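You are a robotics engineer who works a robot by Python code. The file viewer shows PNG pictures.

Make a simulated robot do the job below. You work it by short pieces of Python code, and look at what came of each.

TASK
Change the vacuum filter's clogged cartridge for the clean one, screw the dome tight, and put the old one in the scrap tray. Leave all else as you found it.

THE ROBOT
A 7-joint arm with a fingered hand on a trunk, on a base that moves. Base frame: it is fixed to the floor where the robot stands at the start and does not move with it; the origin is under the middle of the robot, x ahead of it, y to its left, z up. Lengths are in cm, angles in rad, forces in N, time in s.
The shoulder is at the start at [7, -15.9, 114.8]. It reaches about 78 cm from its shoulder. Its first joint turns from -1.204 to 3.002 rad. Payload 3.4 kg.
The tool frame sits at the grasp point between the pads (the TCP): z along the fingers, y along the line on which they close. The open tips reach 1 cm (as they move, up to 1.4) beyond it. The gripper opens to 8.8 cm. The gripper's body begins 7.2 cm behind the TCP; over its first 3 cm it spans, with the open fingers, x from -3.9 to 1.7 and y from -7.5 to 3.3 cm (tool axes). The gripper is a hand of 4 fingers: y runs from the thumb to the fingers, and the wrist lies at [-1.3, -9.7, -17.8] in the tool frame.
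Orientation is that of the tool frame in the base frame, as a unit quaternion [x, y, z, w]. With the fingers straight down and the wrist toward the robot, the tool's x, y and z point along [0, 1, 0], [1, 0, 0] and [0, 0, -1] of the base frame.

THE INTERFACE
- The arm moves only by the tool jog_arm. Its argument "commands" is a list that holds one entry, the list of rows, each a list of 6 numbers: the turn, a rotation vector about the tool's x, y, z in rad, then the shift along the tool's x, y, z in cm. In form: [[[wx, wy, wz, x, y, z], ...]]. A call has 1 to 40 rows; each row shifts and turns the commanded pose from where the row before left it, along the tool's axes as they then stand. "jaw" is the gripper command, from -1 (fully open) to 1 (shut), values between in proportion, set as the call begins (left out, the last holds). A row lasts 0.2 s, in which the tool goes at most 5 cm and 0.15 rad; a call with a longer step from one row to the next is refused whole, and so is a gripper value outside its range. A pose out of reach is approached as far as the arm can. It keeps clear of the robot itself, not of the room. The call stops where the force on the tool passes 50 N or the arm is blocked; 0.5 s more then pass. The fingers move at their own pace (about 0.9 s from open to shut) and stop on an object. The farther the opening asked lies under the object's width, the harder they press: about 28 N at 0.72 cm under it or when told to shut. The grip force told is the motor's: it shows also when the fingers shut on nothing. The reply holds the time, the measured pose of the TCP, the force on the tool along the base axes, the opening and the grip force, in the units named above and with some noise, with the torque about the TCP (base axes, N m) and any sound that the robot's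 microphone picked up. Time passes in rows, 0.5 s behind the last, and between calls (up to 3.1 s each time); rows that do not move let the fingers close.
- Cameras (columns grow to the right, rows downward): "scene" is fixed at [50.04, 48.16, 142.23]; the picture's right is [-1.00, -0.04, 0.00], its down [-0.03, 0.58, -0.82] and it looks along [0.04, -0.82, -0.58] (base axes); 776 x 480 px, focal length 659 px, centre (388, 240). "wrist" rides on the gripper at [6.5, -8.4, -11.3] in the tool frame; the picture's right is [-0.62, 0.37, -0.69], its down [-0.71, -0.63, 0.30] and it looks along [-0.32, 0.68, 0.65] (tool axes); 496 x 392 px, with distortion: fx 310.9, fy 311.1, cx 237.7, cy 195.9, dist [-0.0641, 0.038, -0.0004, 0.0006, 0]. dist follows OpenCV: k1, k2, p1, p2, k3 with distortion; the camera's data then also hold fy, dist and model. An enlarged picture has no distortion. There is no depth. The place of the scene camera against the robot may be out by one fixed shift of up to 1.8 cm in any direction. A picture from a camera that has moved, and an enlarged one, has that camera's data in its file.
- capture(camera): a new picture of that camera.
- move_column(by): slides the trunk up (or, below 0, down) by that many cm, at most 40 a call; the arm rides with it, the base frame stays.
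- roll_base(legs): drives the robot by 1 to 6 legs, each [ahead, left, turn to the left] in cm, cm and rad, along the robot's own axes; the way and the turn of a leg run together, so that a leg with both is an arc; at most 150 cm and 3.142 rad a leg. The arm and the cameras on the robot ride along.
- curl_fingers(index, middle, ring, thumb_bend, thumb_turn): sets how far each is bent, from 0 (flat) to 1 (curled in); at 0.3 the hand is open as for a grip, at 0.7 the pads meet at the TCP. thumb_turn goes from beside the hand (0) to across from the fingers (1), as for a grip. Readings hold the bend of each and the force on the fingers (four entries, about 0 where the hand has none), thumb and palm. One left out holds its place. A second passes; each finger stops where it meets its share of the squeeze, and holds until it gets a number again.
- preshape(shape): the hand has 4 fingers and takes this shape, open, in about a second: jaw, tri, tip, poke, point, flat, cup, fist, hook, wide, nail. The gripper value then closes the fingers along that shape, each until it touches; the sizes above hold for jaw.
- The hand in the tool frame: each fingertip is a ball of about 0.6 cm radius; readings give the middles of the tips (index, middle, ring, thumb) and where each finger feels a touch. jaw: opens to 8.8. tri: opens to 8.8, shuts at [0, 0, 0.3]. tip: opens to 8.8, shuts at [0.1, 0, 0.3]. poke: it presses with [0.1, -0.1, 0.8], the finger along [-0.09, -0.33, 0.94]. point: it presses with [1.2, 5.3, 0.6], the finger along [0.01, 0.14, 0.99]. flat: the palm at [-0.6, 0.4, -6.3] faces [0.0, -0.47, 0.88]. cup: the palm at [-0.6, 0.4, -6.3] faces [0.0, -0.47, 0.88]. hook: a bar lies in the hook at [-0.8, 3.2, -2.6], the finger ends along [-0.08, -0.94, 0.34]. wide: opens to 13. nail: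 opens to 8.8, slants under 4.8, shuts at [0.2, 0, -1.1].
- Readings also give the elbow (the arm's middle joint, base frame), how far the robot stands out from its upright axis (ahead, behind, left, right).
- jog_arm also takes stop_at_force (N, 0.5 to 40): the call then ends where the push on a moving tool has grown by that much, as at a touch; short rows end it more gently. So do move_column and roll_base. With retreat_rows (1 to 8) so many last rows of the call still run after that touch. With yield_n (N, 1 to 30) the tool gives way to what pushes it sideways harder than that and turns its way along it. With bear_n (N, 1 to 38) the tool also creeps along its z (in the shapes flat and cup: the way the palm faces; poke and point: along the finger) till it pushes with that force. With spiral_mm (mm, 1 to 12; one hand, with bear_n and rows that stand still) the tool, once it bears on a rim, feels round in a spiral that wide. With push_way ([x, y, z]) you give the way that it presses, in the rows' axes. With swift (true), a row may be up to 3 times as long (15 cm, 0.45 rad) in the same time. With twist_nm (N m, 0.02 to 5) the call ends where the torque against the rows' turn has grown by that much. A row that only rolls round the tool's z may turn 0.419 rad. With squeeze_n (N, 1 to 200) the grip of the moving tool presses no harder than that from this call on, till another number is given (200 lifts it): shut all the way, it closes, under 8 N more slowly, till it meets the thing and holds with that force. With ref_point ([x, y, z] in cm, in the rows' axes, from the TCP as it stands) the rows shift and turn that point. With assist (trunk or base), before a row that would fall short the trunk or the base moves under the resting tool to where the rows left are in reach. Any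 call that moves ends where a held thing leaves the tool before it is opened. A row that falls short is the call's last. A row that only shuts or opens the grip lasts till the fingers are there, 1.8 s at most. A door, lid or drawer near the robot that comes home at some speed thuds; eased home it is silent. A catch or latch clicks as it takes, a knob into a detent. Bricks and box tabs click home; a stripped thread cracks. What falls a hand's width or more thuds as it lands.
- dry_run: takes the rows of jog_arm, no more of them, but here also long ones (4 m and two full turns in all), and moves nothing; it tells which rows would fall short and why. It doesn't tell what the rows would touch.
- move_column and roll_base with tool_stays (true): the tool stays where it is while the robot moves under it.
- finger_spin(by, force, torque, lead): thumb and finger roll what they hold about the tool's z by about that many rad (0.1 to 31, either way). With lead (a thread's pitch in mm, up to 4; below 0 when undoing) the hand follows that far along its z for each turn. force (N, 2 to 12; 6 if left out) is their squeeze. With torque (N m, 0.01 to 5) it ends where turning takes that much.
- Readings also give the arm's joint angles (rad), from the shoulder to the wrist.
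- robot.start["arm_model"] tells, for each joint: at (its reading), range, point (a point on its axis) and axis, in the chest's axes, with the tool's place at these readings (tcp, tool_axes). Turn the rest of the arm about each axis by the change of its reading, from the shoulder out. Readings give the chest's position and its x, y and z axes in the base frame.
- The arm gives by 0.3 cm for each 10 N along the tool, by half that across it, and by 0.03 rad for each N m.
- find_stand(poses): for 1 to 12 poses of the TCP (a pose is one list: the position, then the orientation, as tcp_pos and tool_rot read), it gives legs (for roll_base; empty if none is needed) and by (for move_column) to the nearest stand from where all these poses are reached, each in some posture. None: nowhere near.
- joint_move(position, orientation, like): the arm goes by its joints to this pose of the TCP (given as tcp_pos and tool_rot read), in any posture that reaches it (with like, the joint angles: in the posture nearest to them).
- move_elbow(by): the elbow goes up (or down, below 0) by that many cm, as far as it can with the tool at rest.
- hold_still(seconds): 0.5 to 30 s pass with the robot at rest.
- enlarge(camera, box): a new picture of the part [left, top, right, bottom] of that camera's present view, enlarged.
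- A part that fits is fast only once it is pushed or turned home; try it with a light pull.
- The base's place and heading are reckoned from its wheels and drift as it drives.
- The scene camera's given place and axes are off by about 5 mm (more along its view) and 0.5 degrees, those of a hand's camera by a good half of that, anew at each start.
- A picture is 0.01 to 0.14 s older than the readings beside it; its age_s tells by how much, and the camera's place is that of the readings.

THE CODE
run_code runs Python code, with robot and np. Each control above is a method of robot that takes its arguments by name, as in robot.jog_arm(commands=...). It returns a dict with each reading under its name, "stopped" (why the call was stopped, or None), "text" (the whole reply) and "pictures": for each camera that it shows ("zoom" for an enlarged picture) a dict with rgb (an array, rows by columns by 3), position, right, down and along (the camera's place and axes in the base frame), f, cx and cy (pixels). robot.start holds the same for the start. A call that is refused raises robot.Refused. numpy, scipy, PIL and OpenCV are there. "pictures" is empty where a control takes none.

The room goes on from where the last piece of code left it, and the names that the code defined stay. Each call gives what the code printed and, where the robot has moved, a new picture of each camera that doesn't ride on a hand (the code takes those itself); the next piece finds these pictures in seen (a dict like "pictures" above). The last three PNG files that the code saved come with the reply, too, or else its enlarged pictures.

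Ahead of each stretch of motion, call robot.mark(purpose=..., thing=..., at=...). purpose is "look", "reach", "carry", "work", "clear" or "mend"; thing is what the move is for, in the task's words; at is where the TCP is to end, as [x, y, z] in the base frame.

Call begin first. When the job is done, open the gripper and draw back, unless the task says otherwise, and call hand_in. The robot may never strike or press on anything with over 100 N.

Request:
begin()

```text
The code runs in /workdir/runs/start0.
t: 0.0
tcp_pos: [38.55, -46.96, 107.59]
tool_rot: [0.707, 0.707, 0.0, 0.0]
ft_force: [-0.3, -0.2, -0.6]
ft_torque: [0.02, 0.01, 0.06]
finger_gap: 8.75
grasp_force: 0.1
shape: jaw
bend: [0.3, 0.3, 0.3, 0.3, 0.97]
finger forces: [0.0, 0.1, 0.0, 0.0, 0.1, 0.0]
fingertips: [[0.5, 4.96, 0.23], [-0.86, 4.98, 0.33], [-2.3, 4.97, 0.03], [-0.01, -5.02, 0.11]]
joint angles: [2.562, 1.869, 1.171, 1.789, -1.684, -1.525, -0.059]
elbow: [4.82, -43.54, 109.28]
trunk travel left (down, up): [-77.0, 7.0]
robot x, y, heading: [0.01, -0.07, 0.001]
stands out: [45.0, 22.5, 22.7, 52.3]
chest position: [-0.05, -0.22, 114.69]
chest axes: [[1.0, 0.0, 0.0001], [0.0, 1.0, 0.002], [-0.0001, -0.002, 1.0]]
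at 0 s; pictures: scene
```

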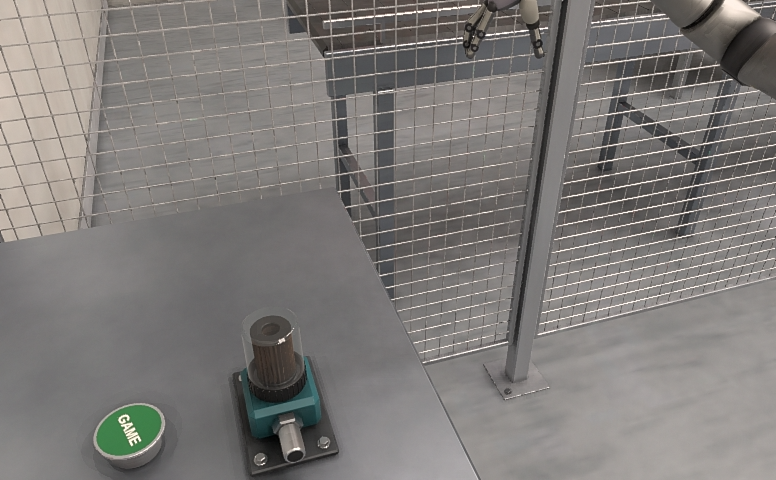

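```python
import json
s=robot.start
for k,v in s.items():
    if k not in('pictures','text'): print(k, v)
for k,p in s['pictures'].items():
    print(k,{a:b for a,b in p.items() if a!='rgb'})
from PIL import Image
r=robot.capture(camera='wrist')
print(r.keys())
p=r['pictures']['wrist']
print({a:b for a,b in p.items() if a!='rgb'})
Image.fromarray(p['rgb']).save('w0.png')
r=robot.enlarge(camera='scene',box=[200,290,380,480])
p=r['pictures']['zoom']
print({a:b for a,b in p.items() if a!='rgb'})
Image.fromarray(p['rgb']).save('z0.png')
```

```text
stopped None
t 0.0
tcp_pos [38.55, -46.96, 107.59]
tool_rot [0.707, 0.707, 0.0, 0.0]
ft_force [-0.3, -0.2, -0.6]
ft_torque [0.02, 0.01, 0.06]
finger_gap 8.75
grasp_force 0.1
shape jaw
bend [0.3, 0.3, 0.3, 0.3, 0.97]
finger forces [0.0, 0.1, 0.0, 0.0, 0.1, 0.0]
fingertips [[0.5, 4.96, 0.23], [-0.86, 4.98, 0.33], [-2.3, 4.97, 0.03], [-0.01, -5.02, 0.11]]
joint angles [2.562, 1.869, 1.171, 1.789, -1.684, -1.525, -0.059]
elbow [4.82, -43.54, 109.28]
trunk travel left (down, up) [-77.0, 7.0]
robot x, y, heading [0.01, -0.07, 0.001]
stands out [45.0, 22.5, 22.7, 52.3]
chest position [-0.05, -0.22, 114.69]
chest axes [[1.0, 0.0, 0.0001], [0.0, 1.0, 0.002], [-0.0001, -0.002, 1.0]]
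arm_model {'at': [2.56232, 1.8696, 1.17059, 1.78844, -1.68372, -1.52577, -0.05917], 'range': [[-1.15192, 2.96706], [-0.40143, 2.56563], [-2.56563, 2.56563], [0.03491, 2.51327], [-2.86234, 2.86234], [-2.00713, 2.00713], [-3.00197, 3.00197]], 'point': [[7.01, -8.99, 0.04], [7.01, -15.65, 0.06], [5.66, -23.68, -1.99], [4.82, -43.17, -5.28], [12.57, -46.54, -0.36], [28.94, -47.67, 10.85], [32.25, -47.69, 6.46]], 'axis': [[0.0, -1.0, 0.002], [0.8368, -0.0011, -0.5475], [-0.1611, -0.9562, -0.2444], [-0.5669, -0.1131, 0.816], [0.8236, -0.0571, 0.5642], [-0.0468, -0.9984, -0.0328], [0.6017, -0.002, -0.7987]], 'slides': [False, False, False, False, False, False, False], 'tcp': [38.62, -46.46, -6.94], 'tool_axes': [[-0.0005, 1.0, -0.0029], [1.0, 0.0005, -0.0001], [-0.0001, -0.0029, -1.0]]}
scene {'position': array([ 50.04,  48.16, 142.23]), 'right': array([-0.999 , -0.0443,  0.    ]), 'down': array([-0.0256,  0.5768, -0.8165]), 'along': array([ 0.0361, -0.8157, -0.5774]), 'f': 659.4, 'cx': 388.0, 'cy': 240.0, 'age_s': 0.07}
wrist {'position': array([ 30.25, -40.42, 118.81]), 'right': array([ 0.3686, -0.6198,  0.6928]), 'down': array([-0.6299, -0.7146, -0.3042]), 'along': array([ 0.6837, -0.3243, -0.6538]), 'f': 310.9, 'cx': 237.7, 'cy': 195.9, 'fy': 311.1, 'dist': array([-0.0641,  0.038 , -0.0004,  0.0006,  0.    ]), 'model': 'radial', 'age_s': 0.071}
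dict_keys(['stopped', 'text', 'taken', 'pictures'])
{'position': array([ 30.25, -40.42, 118.81]), 'right': array([ 0.3686, -0.6198,  0.6928]), 'down': array([-0.6299, -0.7146, -0.3042]), 'along': array([ 0.6837, -0.3243, -0.6538]), 'f': 310.9, 'cx': 237.7, 'cy': 195.9, 'fy': 311.1, 'dist': array([-0.0641,  0.038 , -0.0004,  0.0006,  0.    ]), 'model': 'radial', 'age_s': 0.071}
{'position': array([ 50.04,  48.16, 142.23]), 'right': array([-0.999 , -0.0443,  0.    ]), 'down': array([-0.0256,  0.5768, -0.8165]), 'along': array([ 0.0361, -0.8157, -0.5774]), 'f': 1665.8, 'cx': 635.6, 'cy': -126.3, 'age_s': 0.07}
at 0 s; pictures: w0.png, z0.png
```

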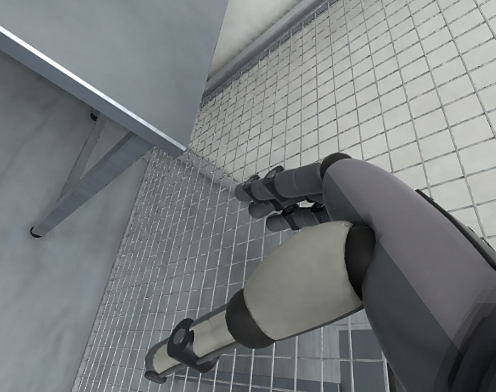

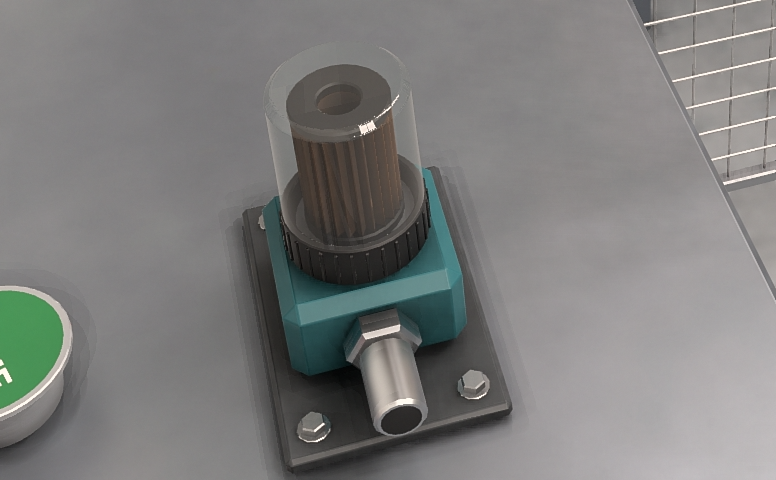

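```python
import cv2
from scipy.spatial.transform import Rotation as R
np.set_printoptions(precision=3,suppress=True)
def ray(p,u,v):
    if p.get('dist') is not None:
        K=np.array([[p['f'],0,p['cx']],[0,p.get('fy',p['f']),p['cy']],[0,0,1]])
        x,y=cv2.undistortPoints(np.array([[[u,v]]],float),K,np.array(p['dist'],float))[0,0]
    else:
        x=(u-p['cx'])/p['f'];y=(v-p['cy'])/p['f']
    d=x*np.array(p['right'])+y*np.array(p['down'])+np.array(p['along'])
    return np.array(p['position'],float),d/np.linalg.norm(d)
def onz(p,u,v,z):
    o,d=ray(p,u,v);return o+d*(z-o[2])/d[2]
def tri(*rs):
    A=np.zeros((3,3));b=np.zeros(3)
    for o,d in rs:
        M=np.eye(3)-np.outer(d,d);A+=M;b+=M@o
    x=np.linalg.solve(A,b)
    return x,[np.linalg.norm(np.cross(x-o,d)) for o,d in rs]
def proj(p,X):
    X=np.atleast_2d(X)-np.array(p['position'])
    c=np.stack([X@p['right'],X@p['down'],X@p['along']],1)
    x=c[:,0]/c[:,2];y=c[:,1]/c[:,2]
    if p.get('dist') is not None:
        k1,k2,p1,p2,k3=p['dist'];r2=x*x+y*y
        f=1+k1*r2+k2*r2**2
        x,y=x*f+2*p1*x*y+p2*(r2+2*x*x),y*f+p1*(r2+2*y*y)+2*p2*x*y
    return np.stack([p['cx']+p['f']*x,p['cy']+p.get('fy',p['f'])*y],1)
S0=robot.start['pictures']['scene'];W0=robot.start['pictures']['wrist']
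print(tri(ray(S0,335,188),ray(W0,186,149)))
for z in (70,75,80,85,90):
    print(z,onz(S0,335,188,z),onz(S0,480,478,z),onz(S0,0,243,z),'filter',onz(S0,285,420,z),'game',onz(S0,132,450,z))
r=robot.enlarge(camera='wrist',box=[120,80,260,200]);Z1=r['pictures']['zoom'];Image.fromarray(Z1['rgb']).save('z1.png')
r=robot.enlarge(camera='scene',box=[280,150,400,230]);Z2=r['pictures']['zoom'];Image.fromarray(Z2['rgb']).save('z2.png')
r=robot.enlarge(camera='scene',box=[220,295,340,415]);Z3=r['pictures']['zoom'];Image.fromarray(Z3['rgb']).save('z3.png')
```

```text
(array([ 62.909, -45.583,  86.046]), [np.float64(0.12348667148726042), np.float64(0.12348667148724857)])
70 [ 66.712 -72.59   70.   ] [40.721 -2.668 70.   ] [127.577 -49.662  70.   ] filter [ 66.752 -10.626  70.   ] game [85.903 -4.868 70.   ]
75 [ 65.558 -64.232  75.   ] [41.366  0.851 75.   ] [122.209 -42.89   75.   ] filter [65.595 -6.557 75.   ] game [83.42  -1.197 75.   ]
80 [ 64.404 -55.873  80.   ] [42.011  4.369 80.   ] [116.842 -36.119  80.   ] filter [64.438 -2.487 80.   ] game [80.938  2.473 80.   ]
85 [ 63.25  -47.514  85.   ] [42.656  7.888 85.   ] [111.475 -29.347  85.   ] filter [63.281  1.582 85.   ] game [78.455  6.144 85.   ]
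90 [ 62.096 -39.155  90.   ] [43.301 11.406 90.   ] [106.107 -22.576  90.   ] filter [62.124  5.652 90.   ] game [75.973  9.815 90.   ]
at 0 s; pictures: z1.png, z2.png, z3.png
```

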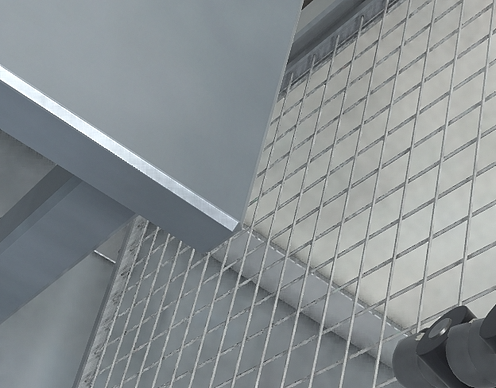

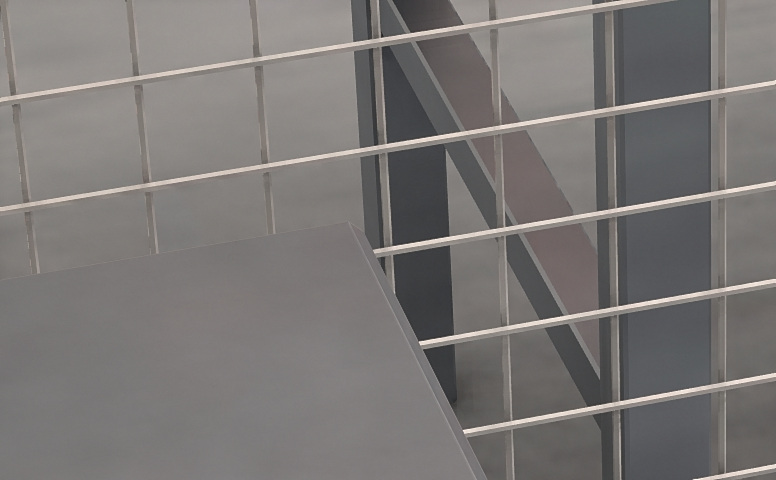

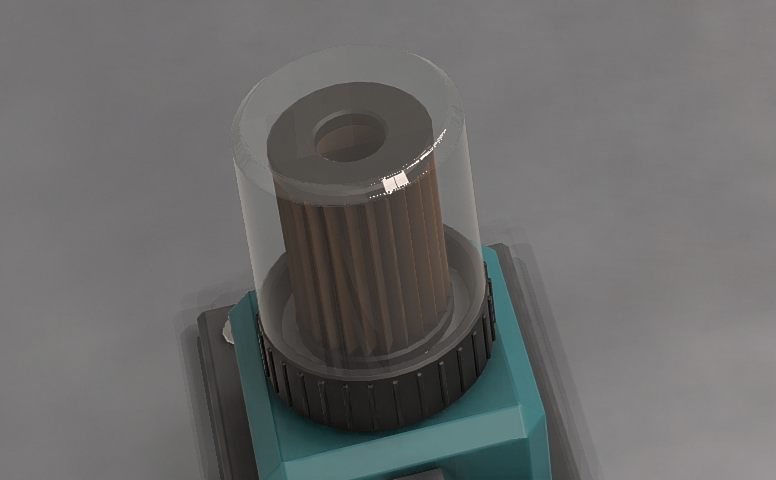

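```python
print(tri(ray(Z2,349,222),ray(Z1,241,222)))
Zf=seen['scene'] if 'seen' in globals() and seen else None
r=robot.enlarge(camera='scene',box=[200,290,380,480]);Z0=r['pictures']['zoom']
zt=86.1
for nm,uv in dict(pl1=(289,472),pl2=(512,413),pl3=(243,212),pl4=(437,168),b1=(314,426),b2=(474,384)).items():
    print(nm,onz(Z0,*uv,zt+0.3),onz(Z0,*uv,zt+1))
# dome axis
for z in (92,93,94,95,96,97,98,99,100,101,102):
    print(z,'top',onz(Z3,348,122,z),'cart',onz(Z3,350,137,z),'ring top',onz(Z3,374,298,z))
am=robot.start['arm_model']
AT=np.array(am['at']);RNG=np.array(am['range']);PT=np.array(am['point']);AX=np.array(am['axis']);AX/=np.linalg.norm(AX,axis=1)[:,None]
TCP0=np.array(am['tcp']);TA0=np.array(am['tool_axes']).T
def fk(q,full=False):
    Rm=np.eye(3);t=np.zeros(3);pts=[];axs=[]
    for i in range(7):
        pts.append(Rm@PT[i]+t);axs.append(Rm@AX[i])
        Ri=R.from_rotvec(AX[i]*(q[i]-AT[i])).as_matrix()
        t=Rm@(PT[i]-Ri@PT[i])+t;Rm=Rm@Ri
    if full:return Rm@TCP0+t,Rm@TA0,np.array(pts),np.array(axs)
    return Rm@TCP0+t,Rm@TA0
print(fk(AT,True))
R0=np.array([[0,1,0],[1,0,0],[0,0,-1.]])
def Ry(yaw):return R.from_rotvec([0,0,yaw]).as_matrix()@R0
def quat(Rm):return R.from_matrix(Rm).as_quat().tolist()
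print([m for m in dir(robot) if not m.startswith('_')])
```

```text
(array([ 63.129, -45.62 ,  86.17 ]), [np.float64(0.16750327246808214), np.float64(0.1675032724680975)])
pl1 [65.094  9.73  86.4  ] [64.905 10.211 87.1  ]
pl2 [56.801  6.661 86.4  ] [56.716  7.181 87.1  ]
pl3 [70.048 -3.531 86.4  ] [69.797 -2.883 87.1  ]
pl4 [61.697 -6.654 86.4  ] [61.551 -5.966 87.1  ]
b1 [64.554  7.616 86.4  ] [64.372  8.124 87.1  ]
b2 [58.485  5.339 86.4  ] [58.379  5.876 87.1  ]
92 top [65.592 -5.725 92.   ] cart [65.421 -5.124 92.   ] ring top [63.657  0.846 92.   ]
93 top [65.282 -4.652 93.   ] cart [65.115 -4.063 93.   ] ring top [63.386  1.787 93.   ]
94 top [64.973 -3.579 94.   ] cart [64.809 -3.002 94.   ] ring top [63.115  2.729 94.   ]
95 top [64.663 -2.506 95.   ] cart [64.503 -1.941 95.   ] ring top [62.844  3.671 95.   ]
96 top [64.354 -1.434 96.   ] cart [64.196 -0.881 96.   ] ring top [62.572  4.613 96.   ]
97 top [64.044 -0.361 97.   ] cart [63.89  0.18 97.  ] ring top [62.301  5.555 97.   ]
98 top [63.734  0.712 98.   ] cart [63.584  1.241 98.   ] ring top [62.03   6.497 98.   ]
99 top [63.425  1.785 99.   ] cart [63.278  2.302 99.   ] ring top [61.759  7.439 99.   ]
100 top [ 63.115   2.857 100.   ] cart [ 62.971   3.363 100.   ] ring top [ 61.488   8.381 100.   ]
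101 top [ 62.806   3.93  101.   ] cart [ 62.665   4.423 101.   ] ring top [ 61.217   9.323 101.   ]
102 top [ 62.496   5.003 102.   ] cart [ 62.359   5.484 102.   ] ring top [ 60.946  10.265 102.   ]
(array([ 38.62, -46.46,  -6.94]), array([[-0.001,  1.   , -0.   ],
       [ 1.   ,  0.001, -0.003],
       [-0.003, -0.   , -1.   ]]), array([[  7.01,  -8.99,   0.04],
       [  7.01, -15.65,   0.06],
       [  5.66, -23.68,  -1.99],
       [  4.82, -43.17,  -5.28],
       [ 12.57, -46.54,  -0.36],
       [ 28.94, -47.67,  10.85],
       [ 32.25, -47.69,   6.46]]), array([[ 0.   , -1.   ,  0.002],
       [ 0.837, -0.001, -0.548],
       [-0.161, -0.956, -0.244],
       [-0.567, -0.113,  0.816],
       [ 0.824, -0.057,  0.564],
       [-0.047, -0.998, -0.033],
       [ 0.602, -0.002, -0.799]]))
['Refused', 'start']
at 0 s; pictures: 007_zoom.png
```

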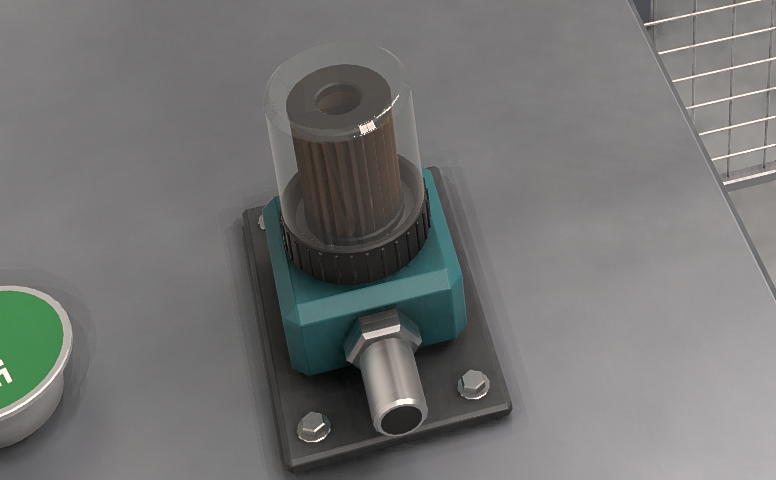

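```python
from scipy.optimize import least_squares
def ik(P,Rm,q0,w=0.02,marg=0.03):
    def f(q):
        p,r=fk(q)
        return np.concatenate([(p-P),20*R.from_matrix(r@Rm.T).as_rotvec(),w*(q-q0)])
    lo=RNG[:,0]+marg;hi=RNG[:,1]-marg
    s=least_squares(f,np.clip(q0,lo+1e-4,hi-1e-4),bounds=(lo,hi),max_nfev=40)
    e=f(s.x)
    return s.x,np.linalg.norm(e[:6])
import time
t0=time.time()
def sweep(Pc,y0=0.4):
    q,e=ik(Pc,Ry(y0),AT)
    out=[]
    for sg in(-1,1):
        qq=q.copy();y=y0
        while abs(y-y0)<3.3:
            q2,e2=ik(Pc,Ry(y+sg*0.15),qq)
            if e2>0.1:break
            qq=q2;y+=sg*0.15
        out.append(round(y,2))
    return e,out,q
for x,y in[(63,2),(55,0),(50,-5),(50,-15),(45,-10),(45,-20),(45,0),(40,-15)]:
    for z in(-18,-25):
        e,o,q=sweep(np.array([x,y,z]))
        print(x,y,z,round(e,2),o,q)
print(time.time()-t0)
```

```text
63 2 -18 0.0 [-1.1, 1.45] [ 1.944  0.28   0.948  1.285 -1.443 -0.648  0.641]
63 2 -25 0.0 [-1.1, 1.45] [ 1.743  0.295  1.031  1.248 -1.69  -0.622  0.737]
55 0 -18 0.0 [-2.0, 2.5] [ 2.132  0.447  0.848  1.754 -1.723 -0.62   1.031]
55 0 -25 0.0 [-2.0, 2.35] [ 1.862  0.496  0.967  1.722 -2.026 -0.674  1.138]
50 -5 -18 0.0 [-2.75, 3.7] [ 2.129  0.746  0.914  2.031 -1.905 -0.749  1.057]
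50 -5 -25 0.0 [-2.75, 3.7] [ 2.049  0.643  0.754  1.998 -2.184 -0.608  1.324]
50 -15 -18 0.0 [-3.05, 3.55] [ 2.184  1.068  0.843  2.04  -1.785 -0.732  0.662]
50 -15 -25 0.0 [-3.05, 3.55] [ 2.065  0.998  0.729  2.007 -2.036 -0.566  0.864]
45 -10 -18 0.0 [-3.05, 3.85] [ 2.355  0.946  0.686  2.261 -1.957 -0.714  1.05 ]
45 -10 -25 0.0 [-3.05, 3.85] [ 2.093  0.936  0.711  2.225 -2.289 -0.685  1.238]
45 -20 -18 0.0 [-3.05, 3.7] [ 2.186  1.41   0.909  2.203 -1.805 -0.877  0.473]
45 -20 -25 0.0 [-2.0, 3.7] [ 1.984  1.37   0.867  2.168 -2.031 -0.7    0.591]
45 0 -18 0.0 [-2.45, 3.85] [ 2.31   0.52   0.785  2.184 -1.996 -0.692  1.459]
45 0 -25 0.0 [-2.3, 3.1] [ 2.18   0.397  0.658  2.15  -2.347 -0.634  1.787]
40 -15 -18 0.0 [0.25, 3.85] [ 2.441  1.364  0.649  2.445 -1.961 -0.903  0.787]
40 -15 -25 0.0 [-1.55, 3.85] [ 2.208  1.299  0.59   2.404 -2.297 -0.753  0.983]
22.417994737625122
at 0 s; pictures: none, as the robot has not moved
```

```python
LOG=[]
def show(r,keys=('stopped','t','tcp_pos','ft_force','ft_torque','finger_gap','grasp_force','finger forces','joint angles','elbow')):
    global last
    last=r
    Rm=R.from_quat(r['tool_rot']).as_matrix()
    print({k:r.get(k) for k in keys},'yaw',round(yawof(Rm),3),'z',Rm[:,2])
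def yawof(Rm):return float(np.arctan2(Rm[1,1],Rm[0,1]))
def pose(r):return np.array(r['tcp_pos'],float),R.from_quat(r['tool_rot']).as_matrix()
robot.mark(purpose='reach',thing='the dome',at=[65,-33,107.6])
r=robot.roll_base(legs=[[12.5,-1,0.36]])
print(r['text']);show(r)
W1=robot.capture(camera='wrist')['pictures']['wrist'];Image.fromarray(W1['rgb']).save('w1.png')
```

```text
t: 1.9
tcp_pos: [65.01, -29.03, 107.57]
tool_rot: [0.569, 0.823, 0.001, 0.0]
ft_force: [0.5, -0.8, 0.2]
ft_torque: [0.01, 0.0, -0.01]
finger_gap: 8.75
grasp_force: 0.1
shape: jaw
bend: [0.3, 0.3, 0.3, 0.3, 0.97]
finger forces: [0.1, 0.1, 0.0, 0.1, 0.1, 0.1]
fingertips: [[0.5, 4.96, 0.23], [-0.86, 4.98, 0.33], [-2.3, 4.97, 0.03], [-0.01, -5.02, 0.11]]
joint angles: [2.562, 1.869, 1.171, 1.789, -1.682, -1.525, -0.059]
elbow: [32.03, -37.43, 109.66]
trunk travel left (down, up): [-77.0, 7.0]
robot x, y, heading: [12.53, 1.25, 0.363]
stands out: [45.0, 25.7, 26.1, 52.3]
chest position: [12.43, 1.12, 114.7]
chest axes: [[0.9362, 0.3515, -0.0004], [-0.3515, 0.9362, 0.0019], [0.001, -0.0016, 1.0]]
{'stopped': None, 't': 1.9, 'tcp_pos': [65.01, -29.03, 107.57], 'ft_force': [0.5, -0.8, 0.2], 'ft_torque': [0.01, 0.0, -0.01], 'finger_gap': 8.75, 'grasp_force': 0.1, 'finger forces': [0.1, 0.1, 0.0, 0.1, 0.1, 0.1], 'joint angles': [2.562, 1.869, 1.171, 1.789, -1.682, -1.525, -0.059], 'elbow': [32.03, -37.43, 109.66]} yaw 0.361 z [ 0.001  0.002 -1.   ]
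at 2 s; pictures: scene, w1.png
```

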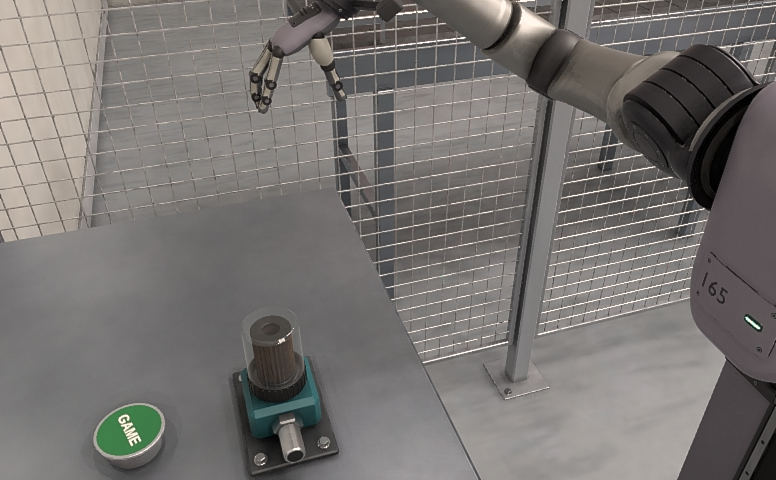

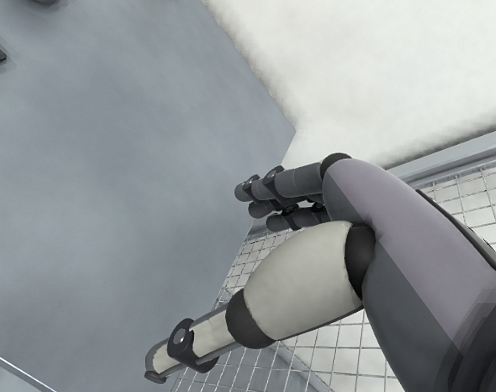

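```python
from PIL import ImageDraw
from scipy.spatial.transform import Slerp
def rows_from(poses,P0,Rm0):
    rows=[];P=np.array(P0,float);Rm=Rm0
    for Pn,Rn in poses:
        w=R.from_matrix(Rm.T@Rn).as_rotvec();d=Rm.T@(np.array(Pn)-P)
        rows.append([float(x) for x in np.concatenate([w,d])]);P=np.array(Pn,float);Rm=Rn
    return rows
def overlay(p,pts,name,col='red',lines=()):
    im=Image.fromarray(p['rgb']).copy();d=ImageDraw.Draw(im)
    if len(pts):
        for u,v in proj(p,np.array(pts)):d.ellipse([u-2,v-2,u+2,v+2],outline=col)
    for L in lines:
        d.line([tuple(x) for x in proj(p,L)],fill=col)
    im.save(name)
def circ(c,r,z,n=48):
    a=np.linspace(0,2*np.pi,n);return np.stack([c[0]+r*np.cos(a),c[1]+r*np.sin(a),np.full(n,z)],1)
def zoom(cam,box):return robot.enlarge(camera=cam,box=[int(b) for b in box])['pictures']['zoom']
def tips(r):
    P,Rm=pose(r);return P+np.array(r['fingertips'])@Rm.T
Z=zoom('scene',[230,40,370,130]);overlay(Z,tips(last),'z1.png')
P,Rm=pose(last)
D=np.array([63.3,2.0])
for y1,y2 in[(-0.8,3.0),(1.5,-2.0)]:
    ps=[(np.array([*D,108]),Ry(y1)),(np.array([*D,96.5]),Ry(y1))]
    n=int(abs(y2-y1)/0.2)
    ps+=[(np.array([*D,96.5]),Ry(y)) for y in np.linspace(y1,y2,n+1)[1:]]
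    print(y1,y2,n,robot.dry_run(commands=[rows_from(ps,P,Rm)])['text'])
```

```text
-0.8 3.0 18 every row is in reach
fingertips at the last pose, as now bent (base frame): [[58.3, 2.3, 96.4], [58.4, 3.7, 96.3], [58.6, 5.1, 96.6], [68.2, 1.4, 96.5]]
1.5 -2.0 17 every row is in reach
fingertips at the last pose, as now bent (base frame): [[61.7, -2.6, 96.4], [60.3, -2.1, 96.3], [59.1, -1.5, 96.6], [65.3, 6.6, 96.5]]
at 2 s; pictures: scene, z1.png
```

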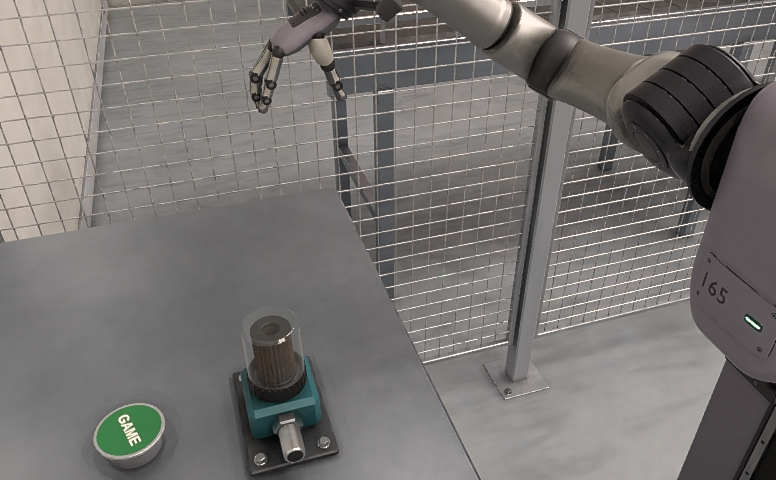

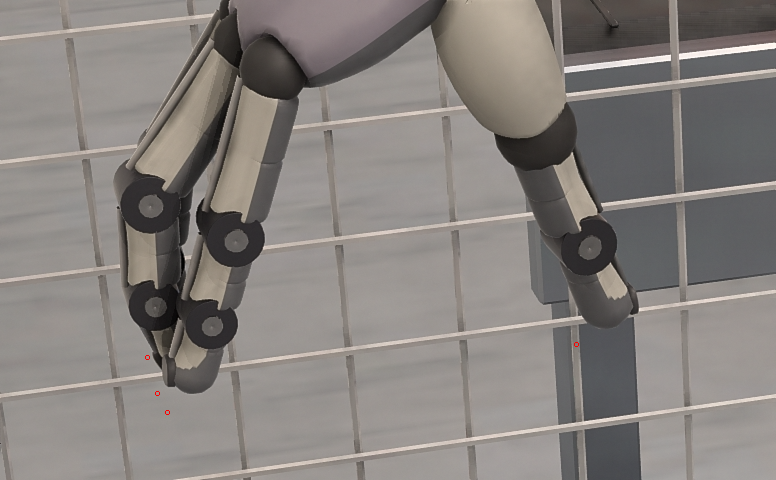

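```python
CAL=[(Z,tips(last)[[0,3]],np.array([[196,370],[605,303]]))]
from scipy.interpolate import CubicSpline,PchipInterpolator
def path(wps,P0,Rm0,v=4.0,w=0.13,nmin=3):
    """smooth path through waypoints [(P,Rm)], eased at both ends"""
    Ps=[np.array(P0,float)]+[np.array(p,float) for p,_ in wps];Rs=[Rm0]+[r for _,r in wps]
    seg=[max(np.linalg.norm(Ps[i+1]-Ps[i])/v,np.linalg.norm(R.from_matrix(Rs[i].T@Rs[i+1]).as_rotvec())/w,1e-3) for i in range(len(wps))]
    s=np.concatenate([[0],np.cumsum(seg)])
    f=PchipInterpolator(s,np.array(Ps)) if len(wps)>1 else (lambda x:Ps[0]+(Ps[1]-Ps[0])*x/s[-1])
    sl=Slerp(s,R.from_matrix(np.array(Rs)))
    n=max(nmin,int(np.ceil(s[-1]))+2)
    while True:
        k=np.arange(1,n+1);vel=np.minimum(1,np.minimum(k,n+1-k)/3.0+0.05);u=np.cumsum(vel);u=np.clip(u/u[-1]*s[-1],0,s[-1])
        ps=[(np.array(f(x)),sl(x).as_matrix()) for x in u]
        rows=np.array(rows_from(ps,P0,Rm0))
        if np.linalg.norm(rows[:,3:],axis=1).max()<4.9 and np.linalg.norm(rows[:,:3],axis=1).max()<0.148:return ps
        n+=1
CMD=None
def cur():
    return CMD if CMD is not None else pose(last)
def run(ps,quiet=False,**kw):
    global CMD,last
    P0,Rm0=cur()
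    r=robot.jog_arm(commands=[rows_from(ps,P0,Rm0)],**kw)
    last=r;LOG.append(r)
    Pm,Rmm=pose(r)
    free=not any(k in kw for k in('bear_n','yield_n','spiral_mm'))
    CMD=ps[-1] if (r['stopped'] is None and free) else None
    if not quiet:
        show(r);print('  err',Pm-ps[-1][0],R.from_matrix(Rmm@ps[-1][1].T).as_rotvec())
    return r
def go(wps,v=4.0,w=0.13,nmin=3,**kw):
    return run(path(wps,*cur(),v=v,w=w,nmin=nmin),**kw)
def wrist(name=None):
    p=robot.capture(camera='wrist')['pictures']['wrist']
    if name:Image.fromarray(p['rgb']).save(name)
    return p
OFF=np.array([-0.5,0,0])
def at(c,z,yaw,off=None):
    Rm=Ry(yaw);return np.array([c[0],c[1],z])-Rm@(OFF if off is None else np.array(off,float)),Rm
D=np.array([63.9,2.5])
T=at(D,105.5,-0.7)
robot.mark(purpose='reach',thing='the dome',at=at(D,96,-0.7)[0].tolist())
r=go([T]);print(r['text'][-300:]);print(r['pictures'].keys())
W2=wrist('w2.png')
```

```text
{'stopped': None, 't': 5.3, 'tcp_pos': [64.22, 2.97, 105.48], 'ft_force': [0.2, 0.7, 0.6], 'ft_torque': [0.0, -0.02, 0.04], 'finger_gap': 8.75, 'grasp_force': 0.0, 'finger forces': [0.1, 0.0, 0.0, 0.0, 0.0, 0.0], 'joint angles': [2.227, 0.709, 1.063, 1.899, -1.679, -1.707, 2.094], 'elbow': [48.13, -19.92, 127.68]} yaw -0.697 z [-0.003  0.007 -1.   ]
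  err [-0.002  0.088 -0.02 ] [0.007 0.003 0.003]
llow a turn about the tool's z of: [2.269, -4.538]
trunk travel left (down, up): [-77.0, 7.0]
robot x, y, heading: [12.54, 1.25, 0.363]
stands out: [52.9, 25.7, 26.1, 39.6]
chest position: [12.48, 1.2, 114.74]
chest axes: [[0.9362, 0.3514, -0.0006], [-0.3514, 0.9362, 0.0011], [0.0009, -0.0008, 1.0]]
dict_keys([])
at 5 s; pictures: scene, w2.png
```

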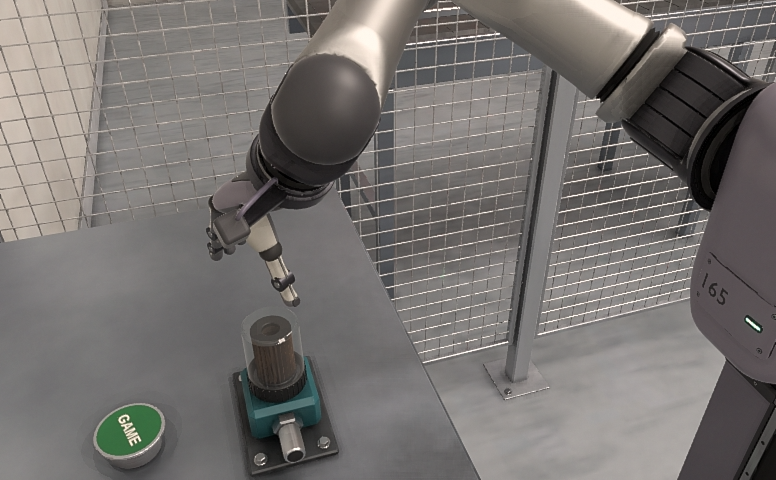

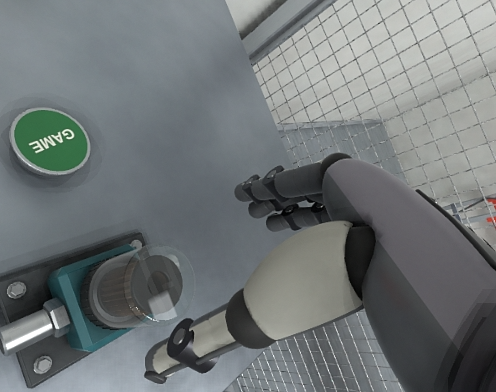

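```python
print(last['text'])
Za=zoom('wrist',[0,215,210,381]);Image.fromarray(Za['rgb']).resize((992,784),Image.LANCZOS).save('z1.png')
Zb=zoom('scene',[190,220,350,330]);overlay(Zb,tips(last),'z2.png')
Zc=zoom('wrist',[130,140,330,392]);overlay(Zc,tips(last),'z3.png')
R2=last
print(Za['rgb'].shape,{a:b for a,b in Za.items() if a!='rgb'})
```

```text
t: 5.3
tcp_pos: [64.22, 2.97, 105.48]
tool_rot: [0.906, 0.423, 0.0, -0.004]
ft_force: [0.2, 0.7, 0.6]
ft_torque: [0.0, -0.02, 0.04]
finger_gap: 8.75
grasp_force: 0.0
shape: jaw
bend: [0.3, 0.3, 0.3, 0.3, 0.97]
finger forces: [0.1, 0.0, 0.0, 0.0, 0.0, 0.0]
fingertips: [[0.5, 4.96, 0.23], [-0.86, 4.98, 0.33], [-2.3, 4.97, 0.03], [-0.01, -5.02, 0.11]]
joint angles: [2.227, 0.709, 1.063, 1.899, -1.679, -1.707, 2.094]
elbow: [48.13, -19.92, 127.68]
joints allow a turn about the tool's z of: [2.269, -4.538]
trunk travel left (down, up): [-77.0, 7.0]
robot x, y, heading: [12.54, 1.25, 0.363]
stands out: [52.9, 25.7, 26.1, 39.6]
chest position: [12.48, 1.2, 114.74]
chest axes: [[0.9362, 0.3514, -0.0006], [-0.3514, 0.9362, 0.0011], [0.0009, -0.0008, 1.0]]
(388, 496, 3) {'position': array([ 62.1 ,  13.31, 116.73]), 'right': array([-0.114, -0.716,  0.689]), 'down': array([-0.943, -0.141, -0.302]), 'along': array([ 0.313, -0.684, -0.659]), 'f': 704.1, 'cx': 556.4, 'cy': -43.4, 'age_s': 0.086}
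at 5 s; pictures: z1.png, z2.png, z3.png
```

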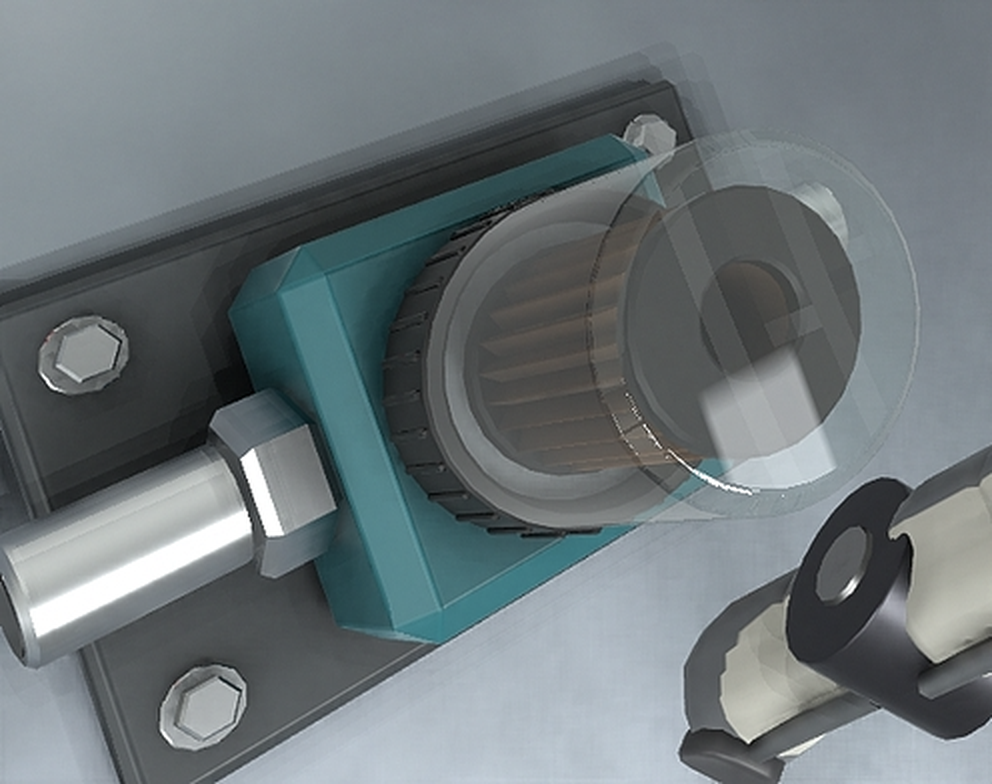

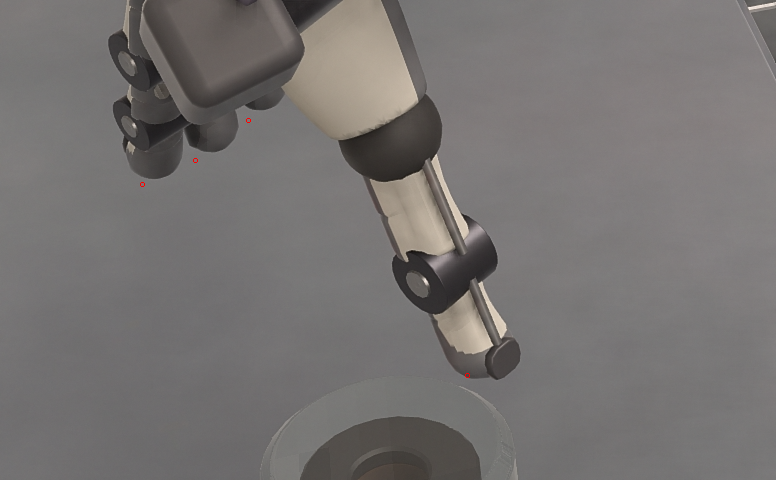

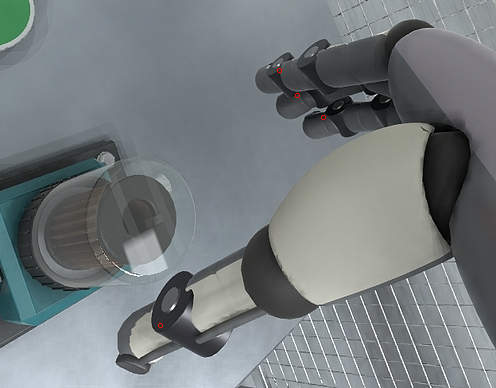

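```python
def up(p,name,k=2):Image.fromarray(p['rgb']).resize((p['rgb'].shape[1]*k,p['rgb'].shape[0]*k),Image.LANCZOS).save(name)
Zd=zoom('scene',[228,405,348,480]);Image.fromarray(Zd['rgb']).save('z1.png')
Ze=zoom('wrist',[125,325,210,392]);overlay(Ze,tips(last),'z2.png')
Zg=zoom('wrist',[222,165,307,235]);overlay(Zg,tips(last),'z3.png')
```

```text
at 5 s; pictures: z1.png, z2.png, z3.png
```

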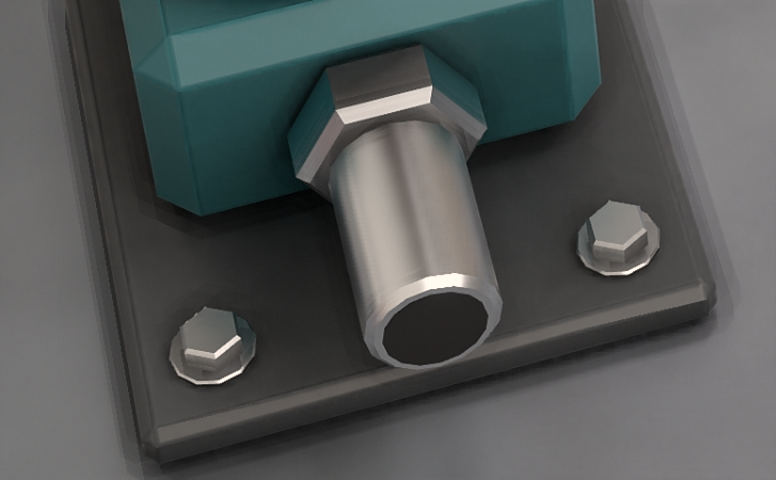

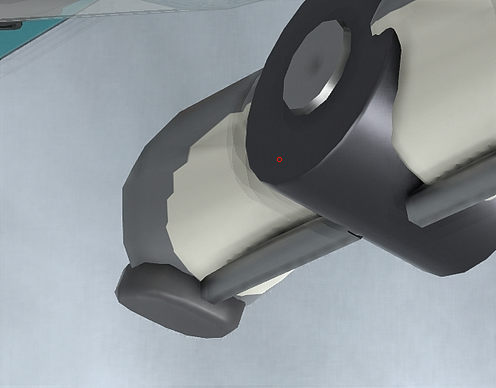

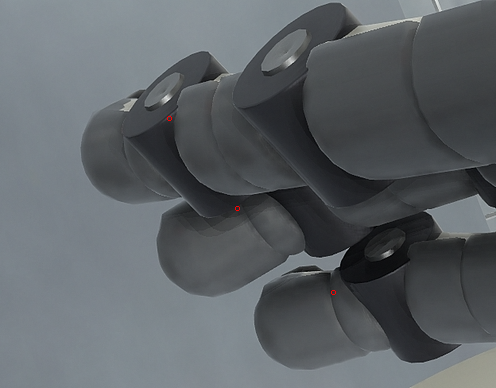

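```python
def fix(p,x):
    q=dict(p);A=np.stack([p['right'],p['down'],p['along']],1).astype(float)
    if abs(p['position'][2]-142.23)<0.01 and abs(p['position'][1]-48.16)<0.01: t,w=x[0:3],x[3:6]
    else: t,w=x[6:9],x[9:12]
    q['position']=np.array(p['position'])+A@t;A=A@R.from_rotvec(w).as_matrix()
    q['right'],q['down'],q['along']=A.T
    return q
T2=tips(R2)
KN=[(CAL[0][0],CAL[0][1][0],(196,370),0.1),(CAL[0][0],CAL[0][1][1],(605,303),0.1),
    (Zb,T2[0],(154,153),0.1),(Zb,T2[1],(212,127),0.1),(Zb,T2[3],(475,348),0.1),
    (Ze,T2[3],(210,213),0.1),(Zg,T2[0],(134,150),0.1),(Zg,T2[1],(208,246),0.1),(Zg,T2[2],(303,322),0.1)]
FE={'b1':[(Zd,(211,330)),(Za,(45,176.5))],'b2':[(Zd,(616,222)),(Za,(105,353.5))],
    'hole':[(Z3,(350,136)),(Za,(376,160))],'c1':[(Zd,(170,38)),(Za,(151.5,123.5))],'c2':[(Zd,(177,87)),(Za,(139.5,144))],
    'game':[(S0,(130,430)),(W2,(50,141))],'corner':[(Z2,(349,222)),(Z1,(241,222))]}
def solve():
    names=list(FE)
    X0=np.concatenate([np.zeros(12)]+[tri(*[ray(p,*uv) for p,uv in FE[n]])[0] for n in names])
    def res(x):
        o=[x[0:3]/1.1,x[3:6]/0.009,x[6:9]/0.35,x[9:12]/0.006]
        for p,X,uv,s in KN:
            oo,d=ray(fix(p,x),*uv);o.append(np.cross(X-oo,d)/s)
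        for i,n in enumerate(names):
            X=x[12+3*i:15+3*i]
            for p,uv in FE[n]:
                oo,d=ray(fix(p,x),*uv);o.append(np.cross(X-oo,d)/(0.25 if n=='corner' else 0.07))
        return np.concatenate(o)
    s=least_squares(res,X0);J=s.jac;C=np.sqrt(np.diag(np.linalg.inv(J.T@J)))
    print('cost',s.cost,'scene',s.x[:6],'wrist',s.x[6:12])
    for i,n in enumerate(names):print(n,s.x[12+3*i:15+3*i],C[12+3*i:15+3*i])
    print(np.linalg.norm(s.fun[12:].reshape(-1,3),axis=1).round(1))
    return s.x
XC=solve()
F=lambda p:fix(p,XC)
```

```text
cost 19.386331858764503 scene [ 0.247  0.257  0.764 -0.006 -0.011 -0.004] wrist [ 0.377 -0.292  0.106  0.001 -0.001 -0.004]
b1 [64.841  7.884 86.195] [0.128 0.218 0.509]
b2 [58.842  5.633 86.325] [0.117 0.241 0.496]
hole [63.873  1.585 97.523] [0.097 0.295 0.379]
c1 [65.779  5.652 90.213] [0.125 0.231 0.453]
c2 [65.466  5.823 89.361] [0.124 0.231 0.465]
game [77.888  6.931 88.136] [0.299 0.241 0.539]
corner [ 64.368 -45.692  85.166] [0.294 0.317 0.342]
[0.6 0.5 0.5 0.5 1.3 0.5 0.3 1.  0.2 0.6 0.6 0.6 0.6 0.7 0.7 3.5 3.5 0.3
 0.3 0.9 0.9 0.5 0.5]
at 5 s; pictures: none, as the robot has not moved
```

```python
def fitcirc(p,uvs,z):
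    X=np.array([onz(p,u,v,z) for u,v in uvs])[:,:2]
    A=np.c_[2*X,np.ones(len(X))];b=(X**2).sum(1);s=np.linalg.lstsq(A,b,rcond=None)[0]
    r=np.sqrt(s[2]+s[0]**2+s[1]**2)
    return s[:2],round(r,3),round(np.std(np.linalg.norm(X-s[:2],axis=1)),3)
cartW=np.array([(622,335),(640,262),(690,205),(760,185),(825,215),(860,305),(845,380),(800,435),(660,425)])/2
cartS=[(267,150),(285,108),(352,82),(410,95),(433,128),(415,172),(350,194),(290,181)]
domeW=np.array([(588,345),(610,250),(680,160),(780,130),(870,180),(920,310),(890,420),(830,490),(660,485),(605,420)])/2
domeS=[(232,145),(255,85),(350,44),(430,62),(467,118),(445,170),(350,207),(260,187)]
for z in (96.5,97,97.5,98,98.5,99,99.5):
    print(z,'cart',fitcirc(F(Za),cartW,z),fitcirc(F(Z3),cartS,z))
    print(z,'   dome',fitcirc(F(Za),domeW,z),fitcirc(F(Z3),domeS,z))
Zh=zoom('wrist',[120,240,205,330]);up(Zh,'z1.png')
Zi=zoom('scene',[228,298,320,362]);Image.fromarray(Zi['rgb']).save('z2.png')
```

```text
96.5 cart (array([63.975,  0.993]), np.float64(2.075), np.float64(0.05)) (array([64.207,  0.585]), np.float64(2.035), np.float64(0.05))
96.5    dome (array([63.983,  0.652]), np.float64(2.945), np.float64(0.065)) (array([64.322,  0.101]), np.float64(2.938), np.float64(0.061))
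97 cart (array([63.936,  1.286]), np.float64(2.024), np.float64(0.048)) (array([64.048,  1.107]), np.float64(2.013), np.float64(0.049))
97    dome (array([63.943,  0.953]), np.float64(2.873), np.float64(0.063)) (array([64.162,  0.629]), np.float64(2.905), np.float64(0.061))
97.5 cart (array([63.896,  1.579]), np.float64(1.973), np.float64(0.047)) (array([63.888,  1.629]), np.float64(1.99), np.float64(0.048))
97.5    dome (array([63.904,  1.254]), np.float64(2.801), np.float64(0.062)) (array([64.001,  1.157]), np.float64(2.873), np.float64(0.06))
98 cart (array([63.857,  1.872]), np.float64(1.923), np.float64(0.046)) (array([63.728,  2.152]), np.float64(1.967), np.float64(0.048))
98    dome (array([63.865,  1.556]), np.float64(2.729), np.float64(0.06)) (array([63.84 ,  1.684]), np.float64(2.84), np.float64(0.059))
98.5 cart (array([63.818,  2.165]), np.float64(1.872), np.float64(0.045)) (array([63.569,  2.674]), np.float64(1.945), np.float64(0.047))
98.5    dome (array([63.825,  1.857]), np.float64(2.658), np.float64(0.058)) (array([63.679,  2.212]), np.float64(2.807), np.float64(0.059))
99 cart (array([63.779,  2.458]), np.float64(1.822), np.float64(0.044)) (array([63.409,  3.196]), np.float64(1.922), np.float64(0.047))
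99    dome (array([63.786,  2.158]), np.float64(2.586), np.float64(0.057)) (array([63.518,  2.74 ]), np.float64(2.775), np.float64(0.058))
99.5 cart (array([63.739,  2.751]), np.float64(1.771), np.float64(0.042)) (array([63.249,  3.719]), np.float64(1.9), np.float64(0.046))
99.5    dome (array([63.746,  2.459]), np.float64(2.514), np.float64(0.055)) (array([63.357,  3.267]), np.float64(2.742), np.float64(0.057))
at 5 s; pictures: z1.png, z2.png
```

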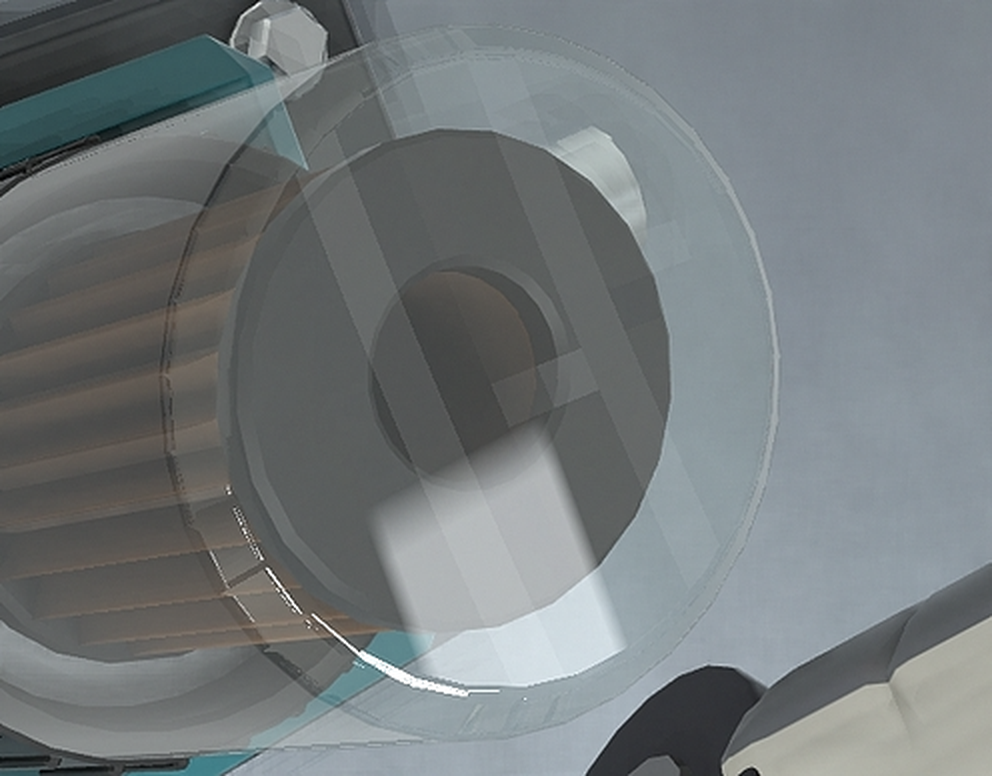

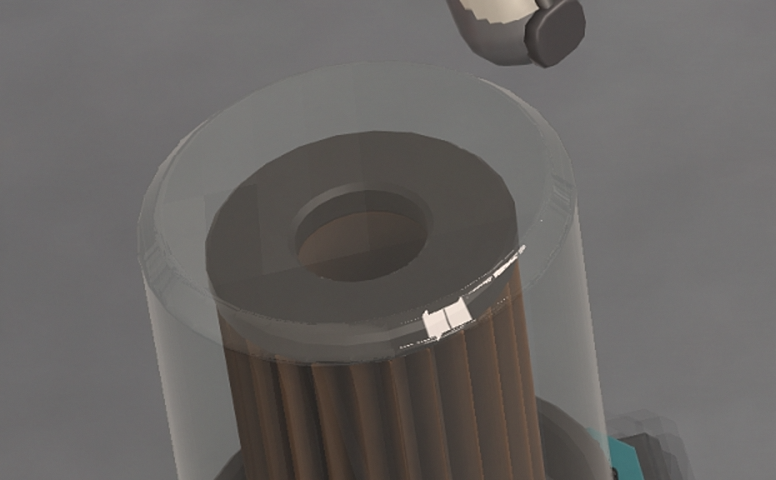

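```python
del FE['c1']
XC=solve()
for z in (97,97.5,98):
    print(z,'cart',fitcirc(F(Za),cartW,z),fitcirc(F(Z3),cartS,z))
D=fitcirc(F(Za),cartW,97.5)[0]*0.5+fitcirc(F(Z3),cartS,97.5)[0]*0.5
print(D)
ZG=96.2
r=go([at(D,ZG,-0.7)],v=2.5,jaw=-0.75)
W3=wrist('w3.png');R3=last
Zj=zoom('wrist',[100,150,330,332]);up(Zj,'z1.png')
print(last['fingertips'])
```

```text
cost 4.930780437837967 scene [ 0.282  0.223  0.724 -0.007 -0.011 -0.005] wrist [ 0.384 -0.31   0.096  0.002 -0.001 -0.003]
b1 [64.835  7.885 86.153] [0.128 0.218 0.51 ]
b2 [58.828  5.618 86.262] [0.117 0.242 0.497]
hole [63.88   1.537 97.452] [0.097 0.296 0.38 ]
c2 [65.463  5.818 89.32 ] [0.124 0.232 0.466]
game [77.876  6.958 88.144] [0.299 0.24  0.539]
corner [ 64.346 -45.639  85.2  ] [0.294 0.316 0.342]
[0.6 0.6 0.3 0.7 1.  0.6 0.2 0.7 0.3 0.1 0.1 0.1 0.1 0.2 0.2 0.3 0.3 0.3
 0.3 0.6 0.6]
97 cart (array([63.964,  1.298]), np.float64(2.024), np.float64(0.049)) (array([64.006,  1.113]), np.float64(2.013), np.float64(0.048))
97.5 cart (array([63.924,  1.591]), np.float64(1.974), np.float64(0.047)) (array([63.847,  1.635]), np.float64(1.991), np.float64(0.048))
98 cart (array([63.884,  1.883]), np.float64(1.923), np.float64(0.046)) (array([63.688,  2.156]), np.float64(1.968), np.float64(0.047))
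[63.885  1.613]
{'stopped': None, 't': 7.1, 'tcp_pos': [64.07, 2.24, 96.13], 'ft_force': [-0.6, 0.5, -0.1], 'ft_torque': [0.01, 0.01, -0.03], 'finger_gap': 7.75, 'grasp_force': 0.0, 'finger forces': [0.0, 0.1, 0.0, 0.1, 0.0, 0.0], 'joint angles': [2.082, 0.712, 0.944, 1.97, -1.833, -1.567, 2.25], 'elbow': [49.68, -19.12, 124.12]} yaw -0.697 z [-0.003  0.007 -1.   ]
  err [-0.138  0.245 -0.07 ] [0.007 0.003 0.003]
[[0.56, 4.4, 0.32], [-0.87, 4.52, 0.25], [-2.29, 4.51, 0.01], [0.05, -4.49, 0.31]]
at 7 s; pictures: scene, w3.png, z1.png
```

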